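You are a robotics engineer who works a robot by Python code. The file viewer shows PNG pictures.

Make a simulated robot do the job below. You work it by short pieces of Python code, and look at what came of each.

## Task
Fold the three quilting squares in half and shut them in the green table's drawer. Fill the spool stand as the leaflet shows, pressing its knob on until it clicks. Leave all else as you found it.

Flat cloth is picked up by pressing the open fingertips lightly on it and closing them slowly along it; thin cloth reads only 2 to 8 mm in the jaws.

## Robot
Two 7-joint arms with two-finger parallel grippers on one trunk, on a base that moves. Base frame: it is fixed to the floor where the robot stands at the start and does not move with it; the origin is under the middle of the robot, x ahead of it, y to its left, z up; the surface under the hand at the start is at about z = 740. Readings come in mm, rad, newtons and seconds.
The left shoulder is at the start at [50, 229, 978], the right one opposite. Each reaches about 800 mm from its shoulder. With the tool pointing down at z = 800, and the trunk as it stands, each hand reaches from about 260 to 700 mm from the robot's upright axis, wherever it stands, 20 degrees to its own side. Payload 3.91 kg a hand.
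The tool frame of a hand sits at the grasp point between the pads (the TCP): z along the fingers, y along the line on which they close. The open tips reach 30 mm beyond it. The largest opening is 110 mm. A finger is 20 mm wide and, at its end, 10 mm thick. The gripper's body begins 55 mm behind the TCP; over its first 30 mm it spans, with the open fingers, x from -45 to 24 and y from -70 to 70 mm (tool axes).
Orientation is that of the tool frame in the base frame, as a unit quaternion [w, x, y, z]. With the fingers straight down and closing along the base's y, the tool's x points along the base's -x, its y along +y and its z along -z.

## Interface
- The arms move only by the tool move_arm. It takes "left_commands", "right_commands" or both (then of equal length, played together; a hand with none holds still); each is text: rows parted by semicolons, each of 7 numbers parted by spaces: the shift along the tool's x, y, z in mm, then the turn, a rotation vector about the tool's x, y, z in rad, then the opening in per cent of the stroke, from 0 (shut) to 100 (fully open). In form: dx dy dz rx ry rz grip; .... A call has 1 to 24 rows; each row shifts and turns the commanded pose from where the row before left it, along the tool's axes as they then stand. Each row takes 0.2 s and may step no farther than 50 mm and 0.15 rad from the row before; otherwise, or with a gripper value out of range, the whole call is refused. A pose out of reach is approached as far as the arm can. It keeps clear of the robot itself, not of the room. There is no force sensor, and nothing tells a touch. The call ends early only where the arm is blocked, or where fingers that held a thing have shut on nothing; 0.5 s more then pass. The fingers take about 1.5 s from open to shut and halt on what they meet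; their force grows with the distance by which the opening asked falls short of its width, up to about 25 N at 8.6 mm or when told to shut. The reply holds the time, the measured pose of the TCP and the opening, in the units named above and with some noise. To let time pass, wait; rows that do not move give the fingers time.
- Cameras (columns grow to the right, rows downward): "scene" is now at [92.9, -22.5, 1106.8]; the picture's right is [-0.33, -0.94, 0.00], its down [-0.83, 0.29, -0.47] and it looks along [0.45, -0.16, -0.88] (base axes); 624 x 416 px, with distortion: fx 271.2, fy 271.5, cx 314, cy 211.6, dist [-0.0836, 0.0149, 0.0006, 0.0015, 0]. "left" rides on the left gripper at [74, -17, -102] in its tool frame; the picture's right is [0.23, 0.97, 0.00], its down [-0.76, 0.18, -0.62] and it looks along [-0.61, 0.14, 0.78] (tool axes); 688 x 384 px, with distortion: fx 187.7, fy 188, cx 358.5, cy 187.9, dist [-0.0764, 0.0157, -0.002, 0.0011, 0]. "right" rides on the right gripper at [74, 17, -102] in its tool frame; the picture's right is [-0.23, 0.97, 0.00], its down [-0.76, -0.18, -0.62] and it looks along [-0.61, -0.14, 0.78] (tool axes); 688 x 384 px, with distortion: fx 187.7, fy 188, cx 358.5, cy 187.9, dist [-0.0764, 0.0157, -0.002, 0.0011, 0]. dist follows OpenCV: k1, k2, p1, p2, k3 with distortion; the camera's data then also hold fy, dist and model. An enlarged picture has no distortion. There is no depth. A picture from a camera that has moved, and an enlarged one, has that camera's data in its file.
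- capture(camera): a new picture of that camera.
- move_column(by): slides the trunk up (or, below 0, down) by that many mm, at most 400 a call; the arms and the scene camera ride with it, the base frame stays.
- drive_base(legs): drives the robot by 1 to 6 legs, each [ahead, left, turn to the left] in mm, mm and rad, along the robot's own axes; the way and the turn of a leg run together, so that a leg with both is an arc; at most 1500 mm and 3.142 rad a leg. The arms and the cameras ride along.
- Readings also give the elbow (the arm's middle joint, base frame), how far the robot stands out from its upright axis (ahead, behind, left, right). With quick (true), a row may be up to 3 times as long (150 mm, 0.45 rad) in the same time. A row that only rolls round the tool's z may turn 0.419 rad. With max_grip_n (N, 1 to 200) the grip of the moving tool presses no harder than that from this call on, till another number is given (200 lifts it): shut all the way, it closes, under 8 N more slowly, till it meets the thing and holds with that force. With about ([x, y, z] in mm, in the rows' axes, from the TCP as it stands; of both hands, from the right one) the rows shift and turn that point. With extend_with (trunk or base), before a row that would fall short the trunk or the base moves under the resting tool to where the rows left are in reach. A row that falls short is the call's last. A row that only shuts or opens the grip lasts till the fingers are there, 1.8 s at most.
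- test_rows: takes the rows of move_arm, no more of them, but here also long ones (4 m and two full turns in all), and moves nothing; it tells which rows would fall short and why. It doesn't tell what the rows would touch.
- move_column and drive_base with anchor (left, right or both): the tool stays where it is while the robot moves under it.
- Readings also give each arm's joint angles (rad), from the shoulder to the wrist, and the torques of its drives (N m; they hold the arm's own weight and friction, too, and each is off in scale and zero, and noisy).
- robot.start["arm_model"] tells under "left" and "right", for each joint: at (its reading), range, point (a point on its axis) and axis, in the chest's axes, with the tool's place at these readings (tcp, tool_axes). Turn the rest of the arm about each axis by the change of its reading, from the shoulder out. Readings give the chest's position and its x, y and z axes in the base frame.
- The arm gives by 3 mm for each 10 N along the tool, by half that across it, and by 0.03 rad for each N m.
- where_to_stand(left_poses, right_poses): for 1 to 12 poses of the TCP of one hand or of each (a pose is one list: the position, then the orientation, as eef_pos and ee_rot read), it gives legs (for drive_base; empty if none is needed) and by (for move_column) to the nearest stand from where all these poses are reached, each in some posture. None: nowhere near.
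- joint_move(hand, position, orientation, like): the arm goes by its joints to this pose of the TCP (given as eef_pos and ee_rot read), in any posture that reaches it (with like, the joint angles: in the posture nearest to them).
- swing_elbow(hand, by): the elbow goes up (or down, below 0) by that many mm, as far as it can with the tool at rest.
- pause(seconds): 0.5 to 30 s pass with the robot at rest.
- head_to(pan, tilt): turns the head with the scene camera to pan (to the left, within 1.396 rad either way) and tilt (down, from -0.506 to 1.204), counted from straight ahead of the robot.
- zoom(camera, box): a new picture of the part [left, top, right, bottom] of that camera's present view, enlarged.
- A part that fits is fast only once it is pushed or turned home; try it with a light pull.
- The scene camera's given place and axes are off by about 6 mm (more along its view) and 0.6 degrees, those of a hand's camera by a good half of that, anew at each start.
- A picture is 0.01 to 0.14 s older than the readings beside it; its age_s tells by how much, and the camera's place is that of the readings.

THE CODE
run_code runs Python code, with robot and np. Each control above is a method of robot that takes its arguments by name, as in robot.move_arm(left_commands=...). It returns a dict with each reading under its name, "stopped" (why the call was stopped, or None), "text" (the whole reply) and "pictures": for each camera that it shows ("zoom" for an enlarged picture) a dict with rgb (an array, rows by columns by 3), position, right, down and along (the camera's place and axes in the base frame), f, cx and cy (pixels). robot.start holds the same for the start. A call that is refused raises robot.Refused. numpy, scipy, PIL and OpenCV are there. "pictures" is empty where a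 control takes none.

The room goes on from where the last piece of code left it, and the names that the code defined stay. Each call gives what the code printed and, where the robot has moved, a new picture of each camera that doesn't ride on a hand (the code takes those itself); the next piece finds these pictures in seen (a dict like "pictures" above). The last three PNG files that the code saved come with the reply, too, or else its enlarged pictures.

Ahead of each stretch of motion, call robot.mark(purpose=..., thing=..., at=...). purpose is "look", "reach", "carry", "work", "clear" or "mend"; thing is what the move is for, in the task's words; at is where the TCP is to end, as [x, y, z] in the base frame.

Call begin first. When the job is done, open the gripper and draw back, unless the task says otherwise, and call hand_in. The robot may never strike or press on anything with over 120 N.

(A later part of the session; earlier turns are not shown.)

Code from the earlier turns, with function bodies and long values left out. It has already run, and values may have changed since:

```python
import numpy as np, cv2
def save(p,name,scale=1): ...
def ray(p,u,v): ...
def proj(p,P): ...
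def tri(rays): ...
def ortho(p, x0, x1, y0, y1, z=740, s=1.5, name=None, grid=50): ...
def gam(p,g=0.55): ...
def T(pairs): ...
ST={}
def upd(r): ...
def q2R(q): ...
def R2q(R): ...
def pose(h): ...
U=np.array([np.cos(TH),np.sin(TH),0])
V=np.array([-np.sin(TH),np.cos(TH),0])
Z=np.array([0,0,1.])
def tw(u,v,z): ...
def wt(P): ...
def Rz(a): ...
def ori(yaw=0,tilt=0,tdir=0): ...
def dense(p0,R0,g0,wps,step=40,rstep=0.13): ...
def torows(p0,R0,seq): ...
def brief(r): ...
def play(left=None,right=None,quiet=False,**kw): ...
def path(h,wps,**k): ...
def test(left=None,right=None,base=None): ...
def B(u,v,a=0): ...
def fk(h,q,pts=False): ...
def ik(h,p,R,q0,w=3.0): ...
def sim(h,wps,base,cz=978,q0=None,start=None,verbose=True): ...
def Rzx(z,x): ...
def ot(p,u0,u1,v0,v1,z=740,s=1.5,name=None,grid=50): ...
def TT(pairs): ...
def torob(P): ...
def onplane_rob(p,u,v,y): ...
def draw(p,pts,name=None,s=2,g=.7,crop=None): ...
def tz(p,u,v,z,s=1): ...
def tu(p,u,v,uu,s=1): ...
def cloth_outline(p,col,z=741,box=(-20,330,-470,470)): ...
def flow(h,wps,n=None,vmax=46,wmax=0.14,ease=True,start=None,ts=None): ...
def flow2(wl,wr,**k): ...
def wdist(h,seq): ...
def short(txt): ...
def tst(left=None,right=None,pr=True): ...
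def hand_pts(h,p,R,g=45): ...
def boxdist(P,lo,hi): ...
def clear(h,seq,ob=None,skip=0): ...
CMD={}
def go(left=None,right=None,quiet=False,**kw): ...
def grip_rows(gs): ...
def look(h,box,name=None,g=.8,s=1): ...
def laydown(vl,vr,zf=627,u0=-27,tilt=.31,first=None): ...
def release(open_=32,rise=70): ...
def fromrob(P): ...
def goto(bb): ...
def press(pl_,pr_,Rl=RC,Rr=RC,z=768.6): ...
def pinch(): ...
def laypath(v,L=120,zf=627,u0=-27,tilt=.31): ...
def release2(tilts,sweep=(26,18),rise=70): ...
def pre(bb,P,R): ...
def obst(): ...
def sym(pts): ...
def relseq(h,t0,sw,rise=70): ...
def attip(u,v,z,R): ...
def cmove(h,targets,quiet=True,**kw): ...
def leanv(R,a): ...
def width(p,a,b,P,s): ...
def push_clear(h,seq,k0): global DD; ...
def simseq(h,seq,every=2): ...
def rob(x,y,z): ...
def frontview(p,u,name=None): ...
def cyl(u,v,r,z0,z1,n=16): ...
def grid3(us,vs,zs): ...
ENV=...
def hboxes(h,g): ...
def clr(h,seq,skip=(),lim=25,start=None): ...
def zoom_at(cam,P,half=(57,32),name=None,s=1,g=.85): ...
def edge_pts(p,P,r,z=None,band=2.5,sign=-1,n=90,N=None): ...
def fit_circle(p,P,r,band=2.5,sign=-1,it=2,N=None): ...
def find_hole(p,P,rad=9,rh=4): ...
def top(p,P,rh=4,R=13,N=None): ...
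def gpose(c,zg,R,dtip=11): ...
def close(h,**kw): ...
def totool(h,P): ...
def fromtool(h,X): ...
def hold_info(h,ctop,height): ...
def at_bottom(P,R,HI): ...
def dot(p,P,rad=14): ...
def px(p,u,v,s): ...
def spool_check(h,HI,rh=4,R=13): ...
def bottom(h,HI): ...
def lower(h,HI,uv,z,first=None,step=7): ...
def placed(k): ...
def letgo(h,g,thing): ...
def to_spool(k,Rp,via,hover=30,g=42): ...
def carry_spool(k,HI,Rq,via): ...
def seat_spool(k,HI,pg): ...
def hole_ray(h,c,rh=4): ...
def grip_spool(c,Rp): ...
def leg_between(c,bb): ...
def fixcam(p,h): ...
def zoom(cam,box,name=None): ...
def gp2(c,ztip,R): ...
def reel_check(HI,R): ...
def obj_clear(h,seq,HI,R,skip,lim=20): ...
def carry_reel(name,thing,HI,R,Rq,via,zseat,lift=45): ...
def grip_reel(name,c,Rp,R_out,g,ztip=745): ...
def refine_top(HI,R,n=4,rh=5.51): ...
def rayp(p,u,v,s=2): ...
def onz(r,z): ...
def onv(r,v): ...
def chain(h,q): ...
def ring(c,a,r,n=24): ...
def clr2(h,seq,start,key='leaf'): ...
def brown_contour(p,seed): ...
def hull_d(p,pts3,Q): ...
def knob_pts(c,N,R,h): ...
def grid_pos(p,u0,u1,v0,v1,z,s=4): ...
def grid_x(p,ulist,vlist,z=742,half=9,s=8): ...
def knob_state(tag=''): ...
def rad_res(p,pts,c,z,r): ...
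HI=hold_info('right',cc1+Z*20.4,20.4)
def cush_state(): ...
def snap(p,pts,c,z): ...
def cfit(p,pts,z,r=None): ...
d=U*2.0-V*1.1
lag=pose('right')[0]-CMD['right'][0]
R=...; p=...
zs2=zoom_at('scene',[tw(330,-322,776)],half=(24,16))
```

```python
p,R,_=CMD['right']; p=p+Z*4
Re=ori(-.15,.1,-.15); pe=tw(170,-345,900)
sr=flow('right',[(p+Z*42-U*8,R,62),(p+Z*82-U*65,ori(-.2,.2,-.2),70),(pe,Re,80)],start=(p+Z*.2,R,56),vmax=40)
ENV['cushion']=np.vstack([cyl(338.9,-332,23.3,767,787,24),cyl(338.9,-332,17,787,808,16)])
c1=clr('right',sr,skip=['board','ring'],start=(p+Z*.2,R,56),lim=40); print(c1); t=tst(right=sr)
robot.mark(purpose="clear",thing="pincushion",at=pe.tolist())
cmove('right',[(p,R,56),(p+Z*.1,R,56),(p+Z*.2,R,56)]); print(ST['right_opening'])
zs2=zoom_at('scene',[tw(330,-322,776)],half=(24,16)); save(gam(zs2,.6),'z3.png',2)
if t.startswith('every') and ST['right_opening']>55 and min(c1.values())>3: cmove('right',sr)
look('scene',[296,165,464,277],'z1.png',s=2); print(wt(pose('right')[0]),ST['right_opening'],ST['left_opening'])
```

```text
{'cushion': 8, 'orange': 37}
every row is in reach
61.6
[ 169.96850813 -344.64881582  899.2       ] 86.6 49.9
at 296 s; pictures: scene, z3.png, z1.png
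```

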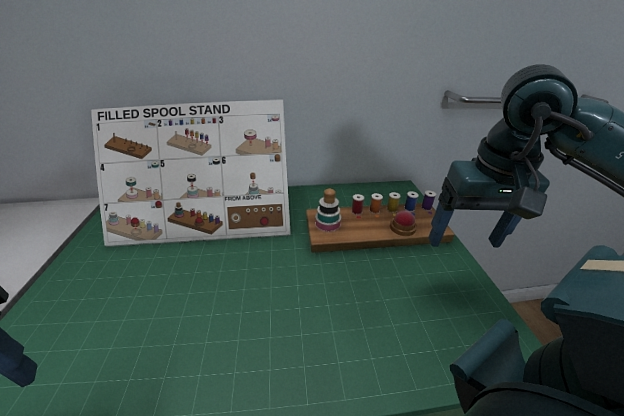

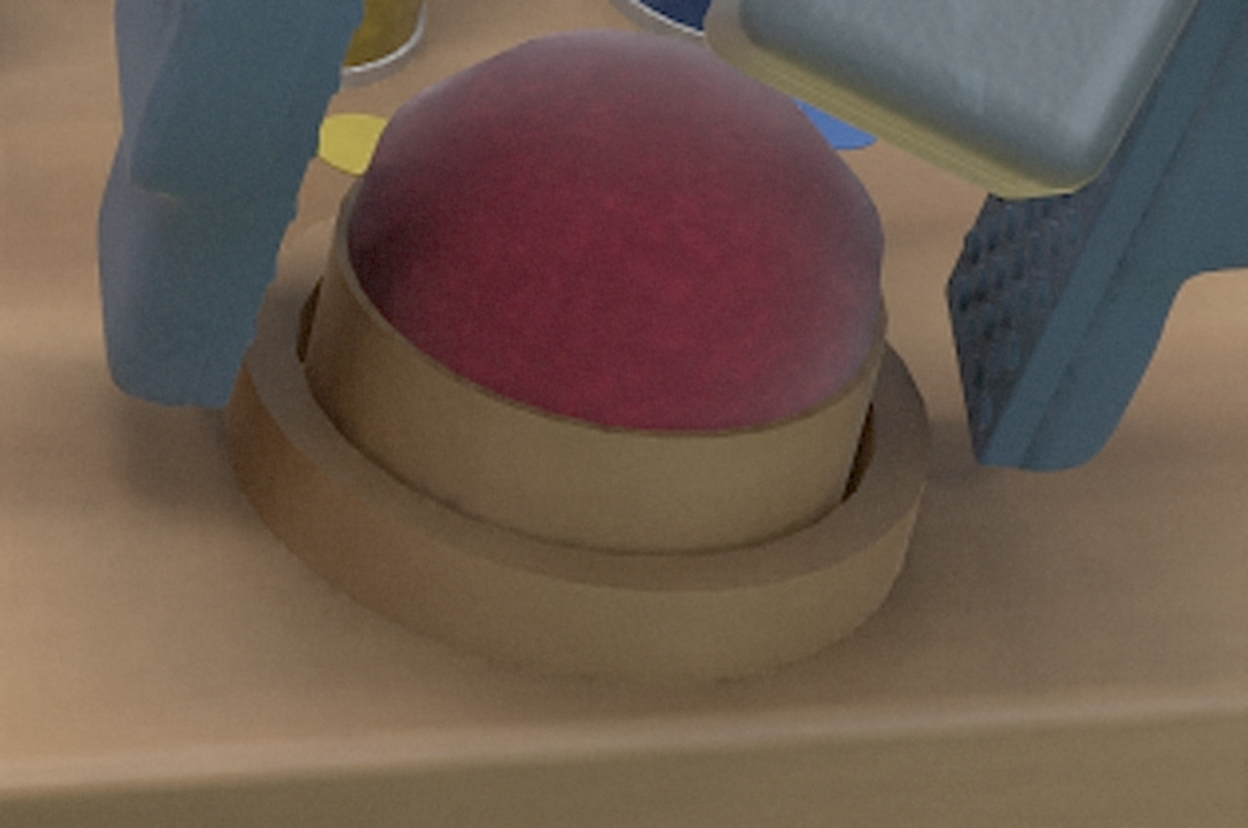

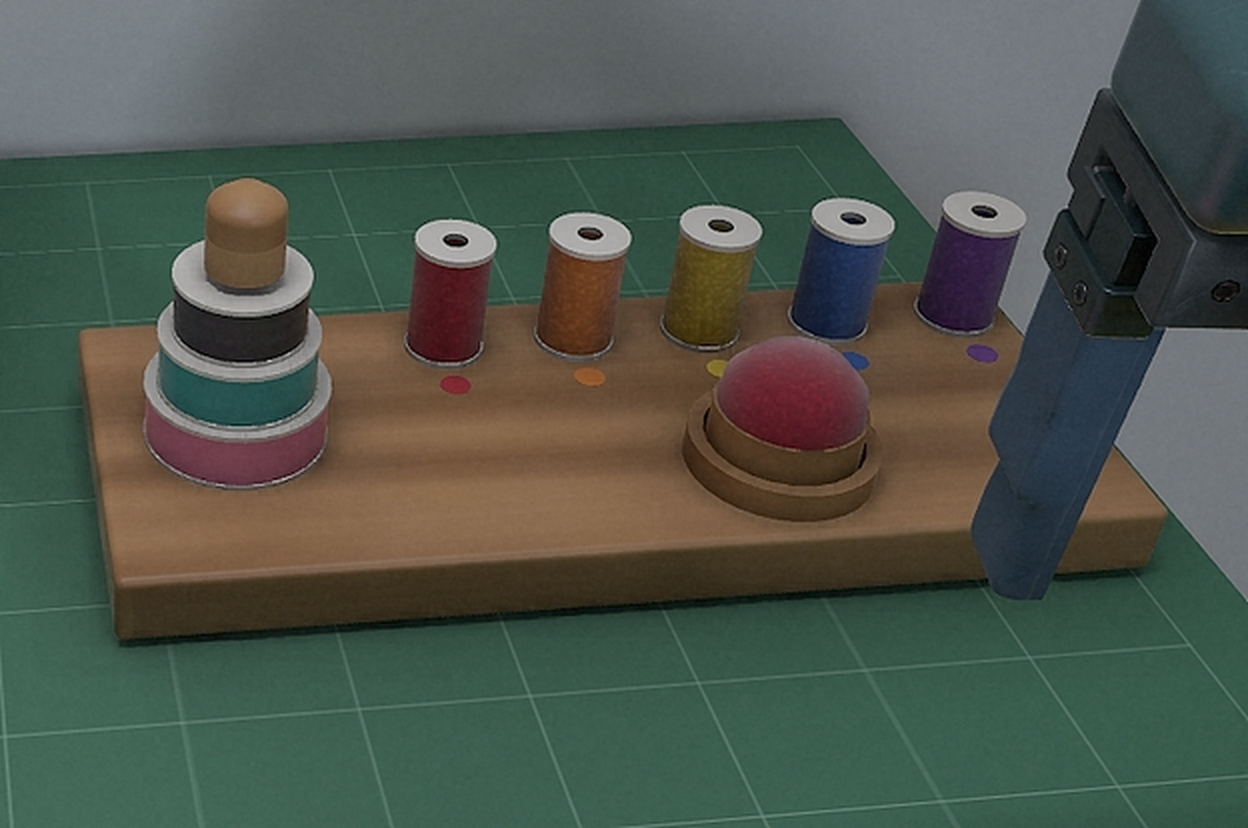

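```python
for h,n in(('left','z1.png'),('right','z2.png')):
    p=robot.capture(camera=h)['pictures'][h]; save(gam(p,.7),n,2)
zk=zoom_at('scene',[tw(367,-158,822)],half=(39,26)); save(gam(zk,.8),'z3.png',2)
```

```text
at 296 s; pictures: z1.png, z2.png, z3.png
```

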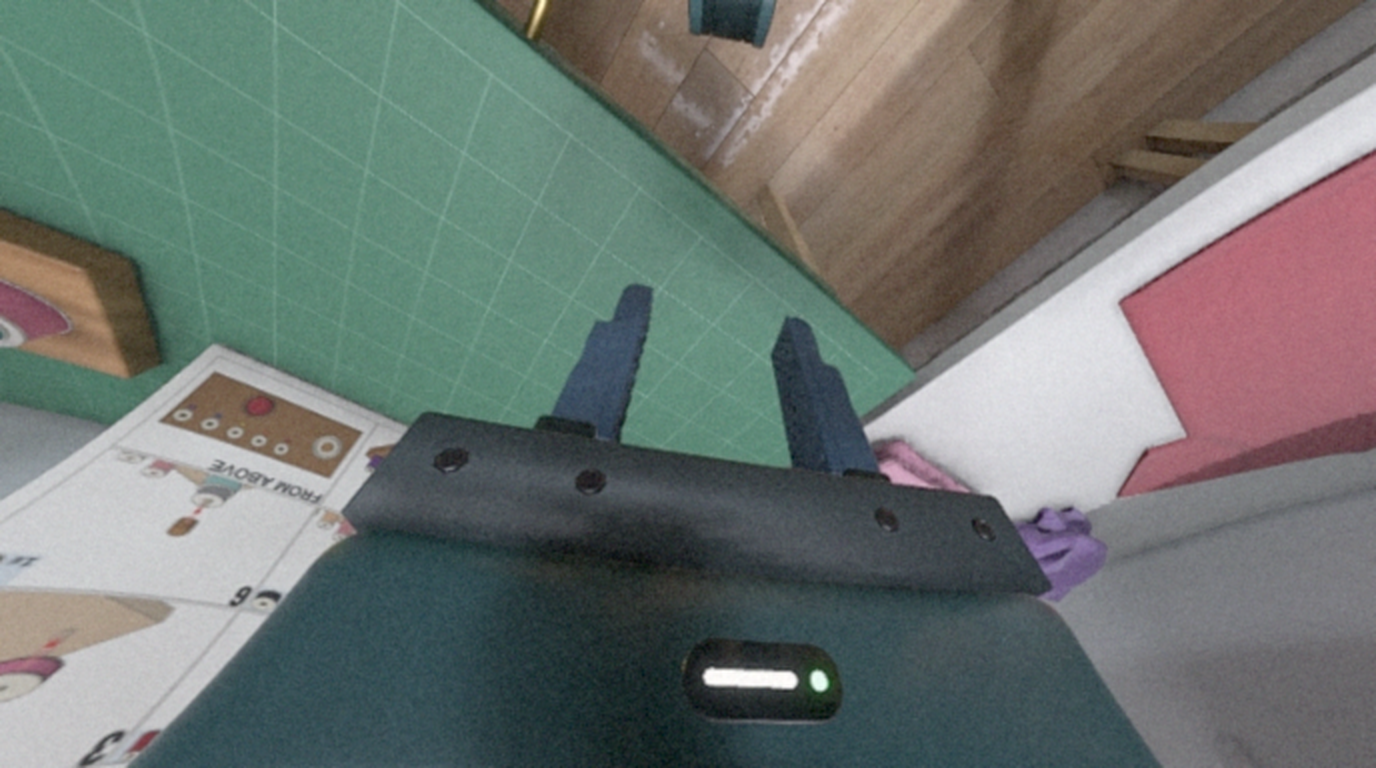

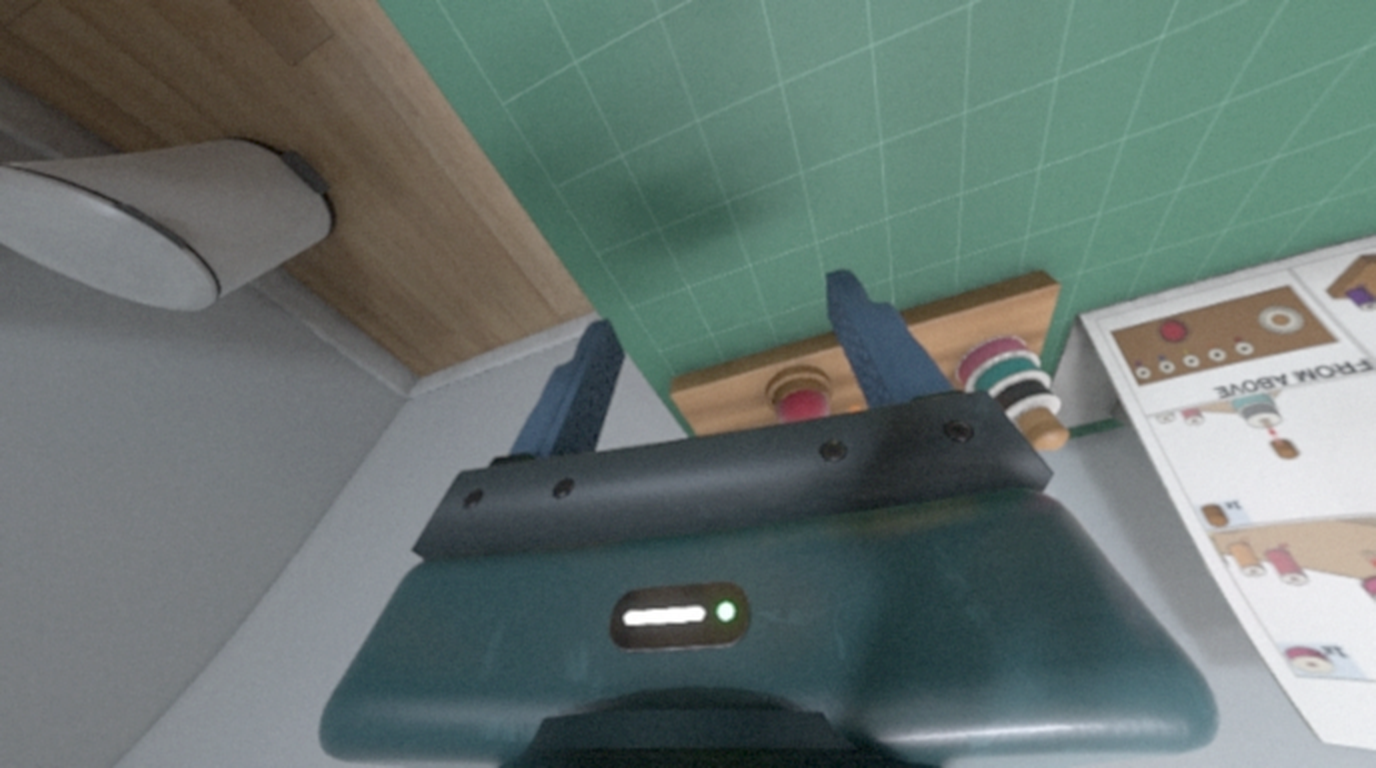

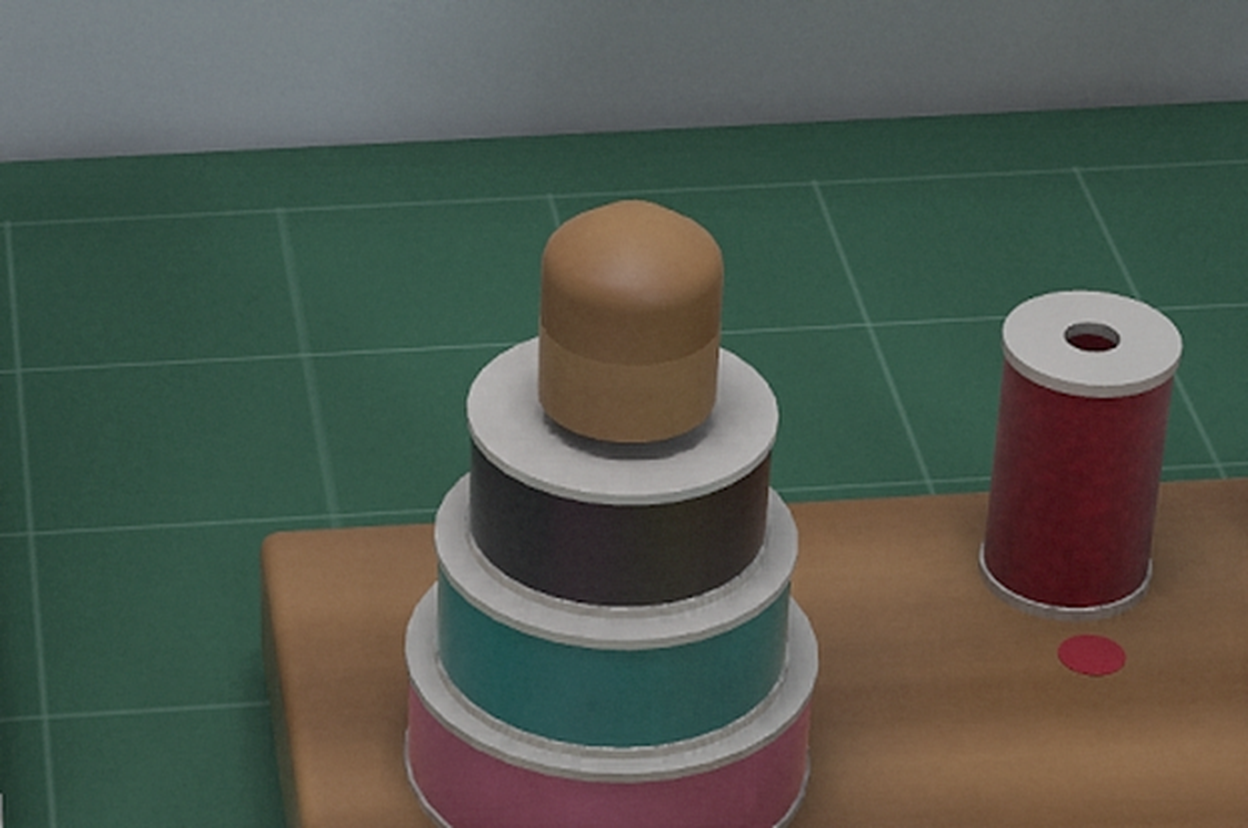

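Request:
hand_in()

```text
Handed in.
```

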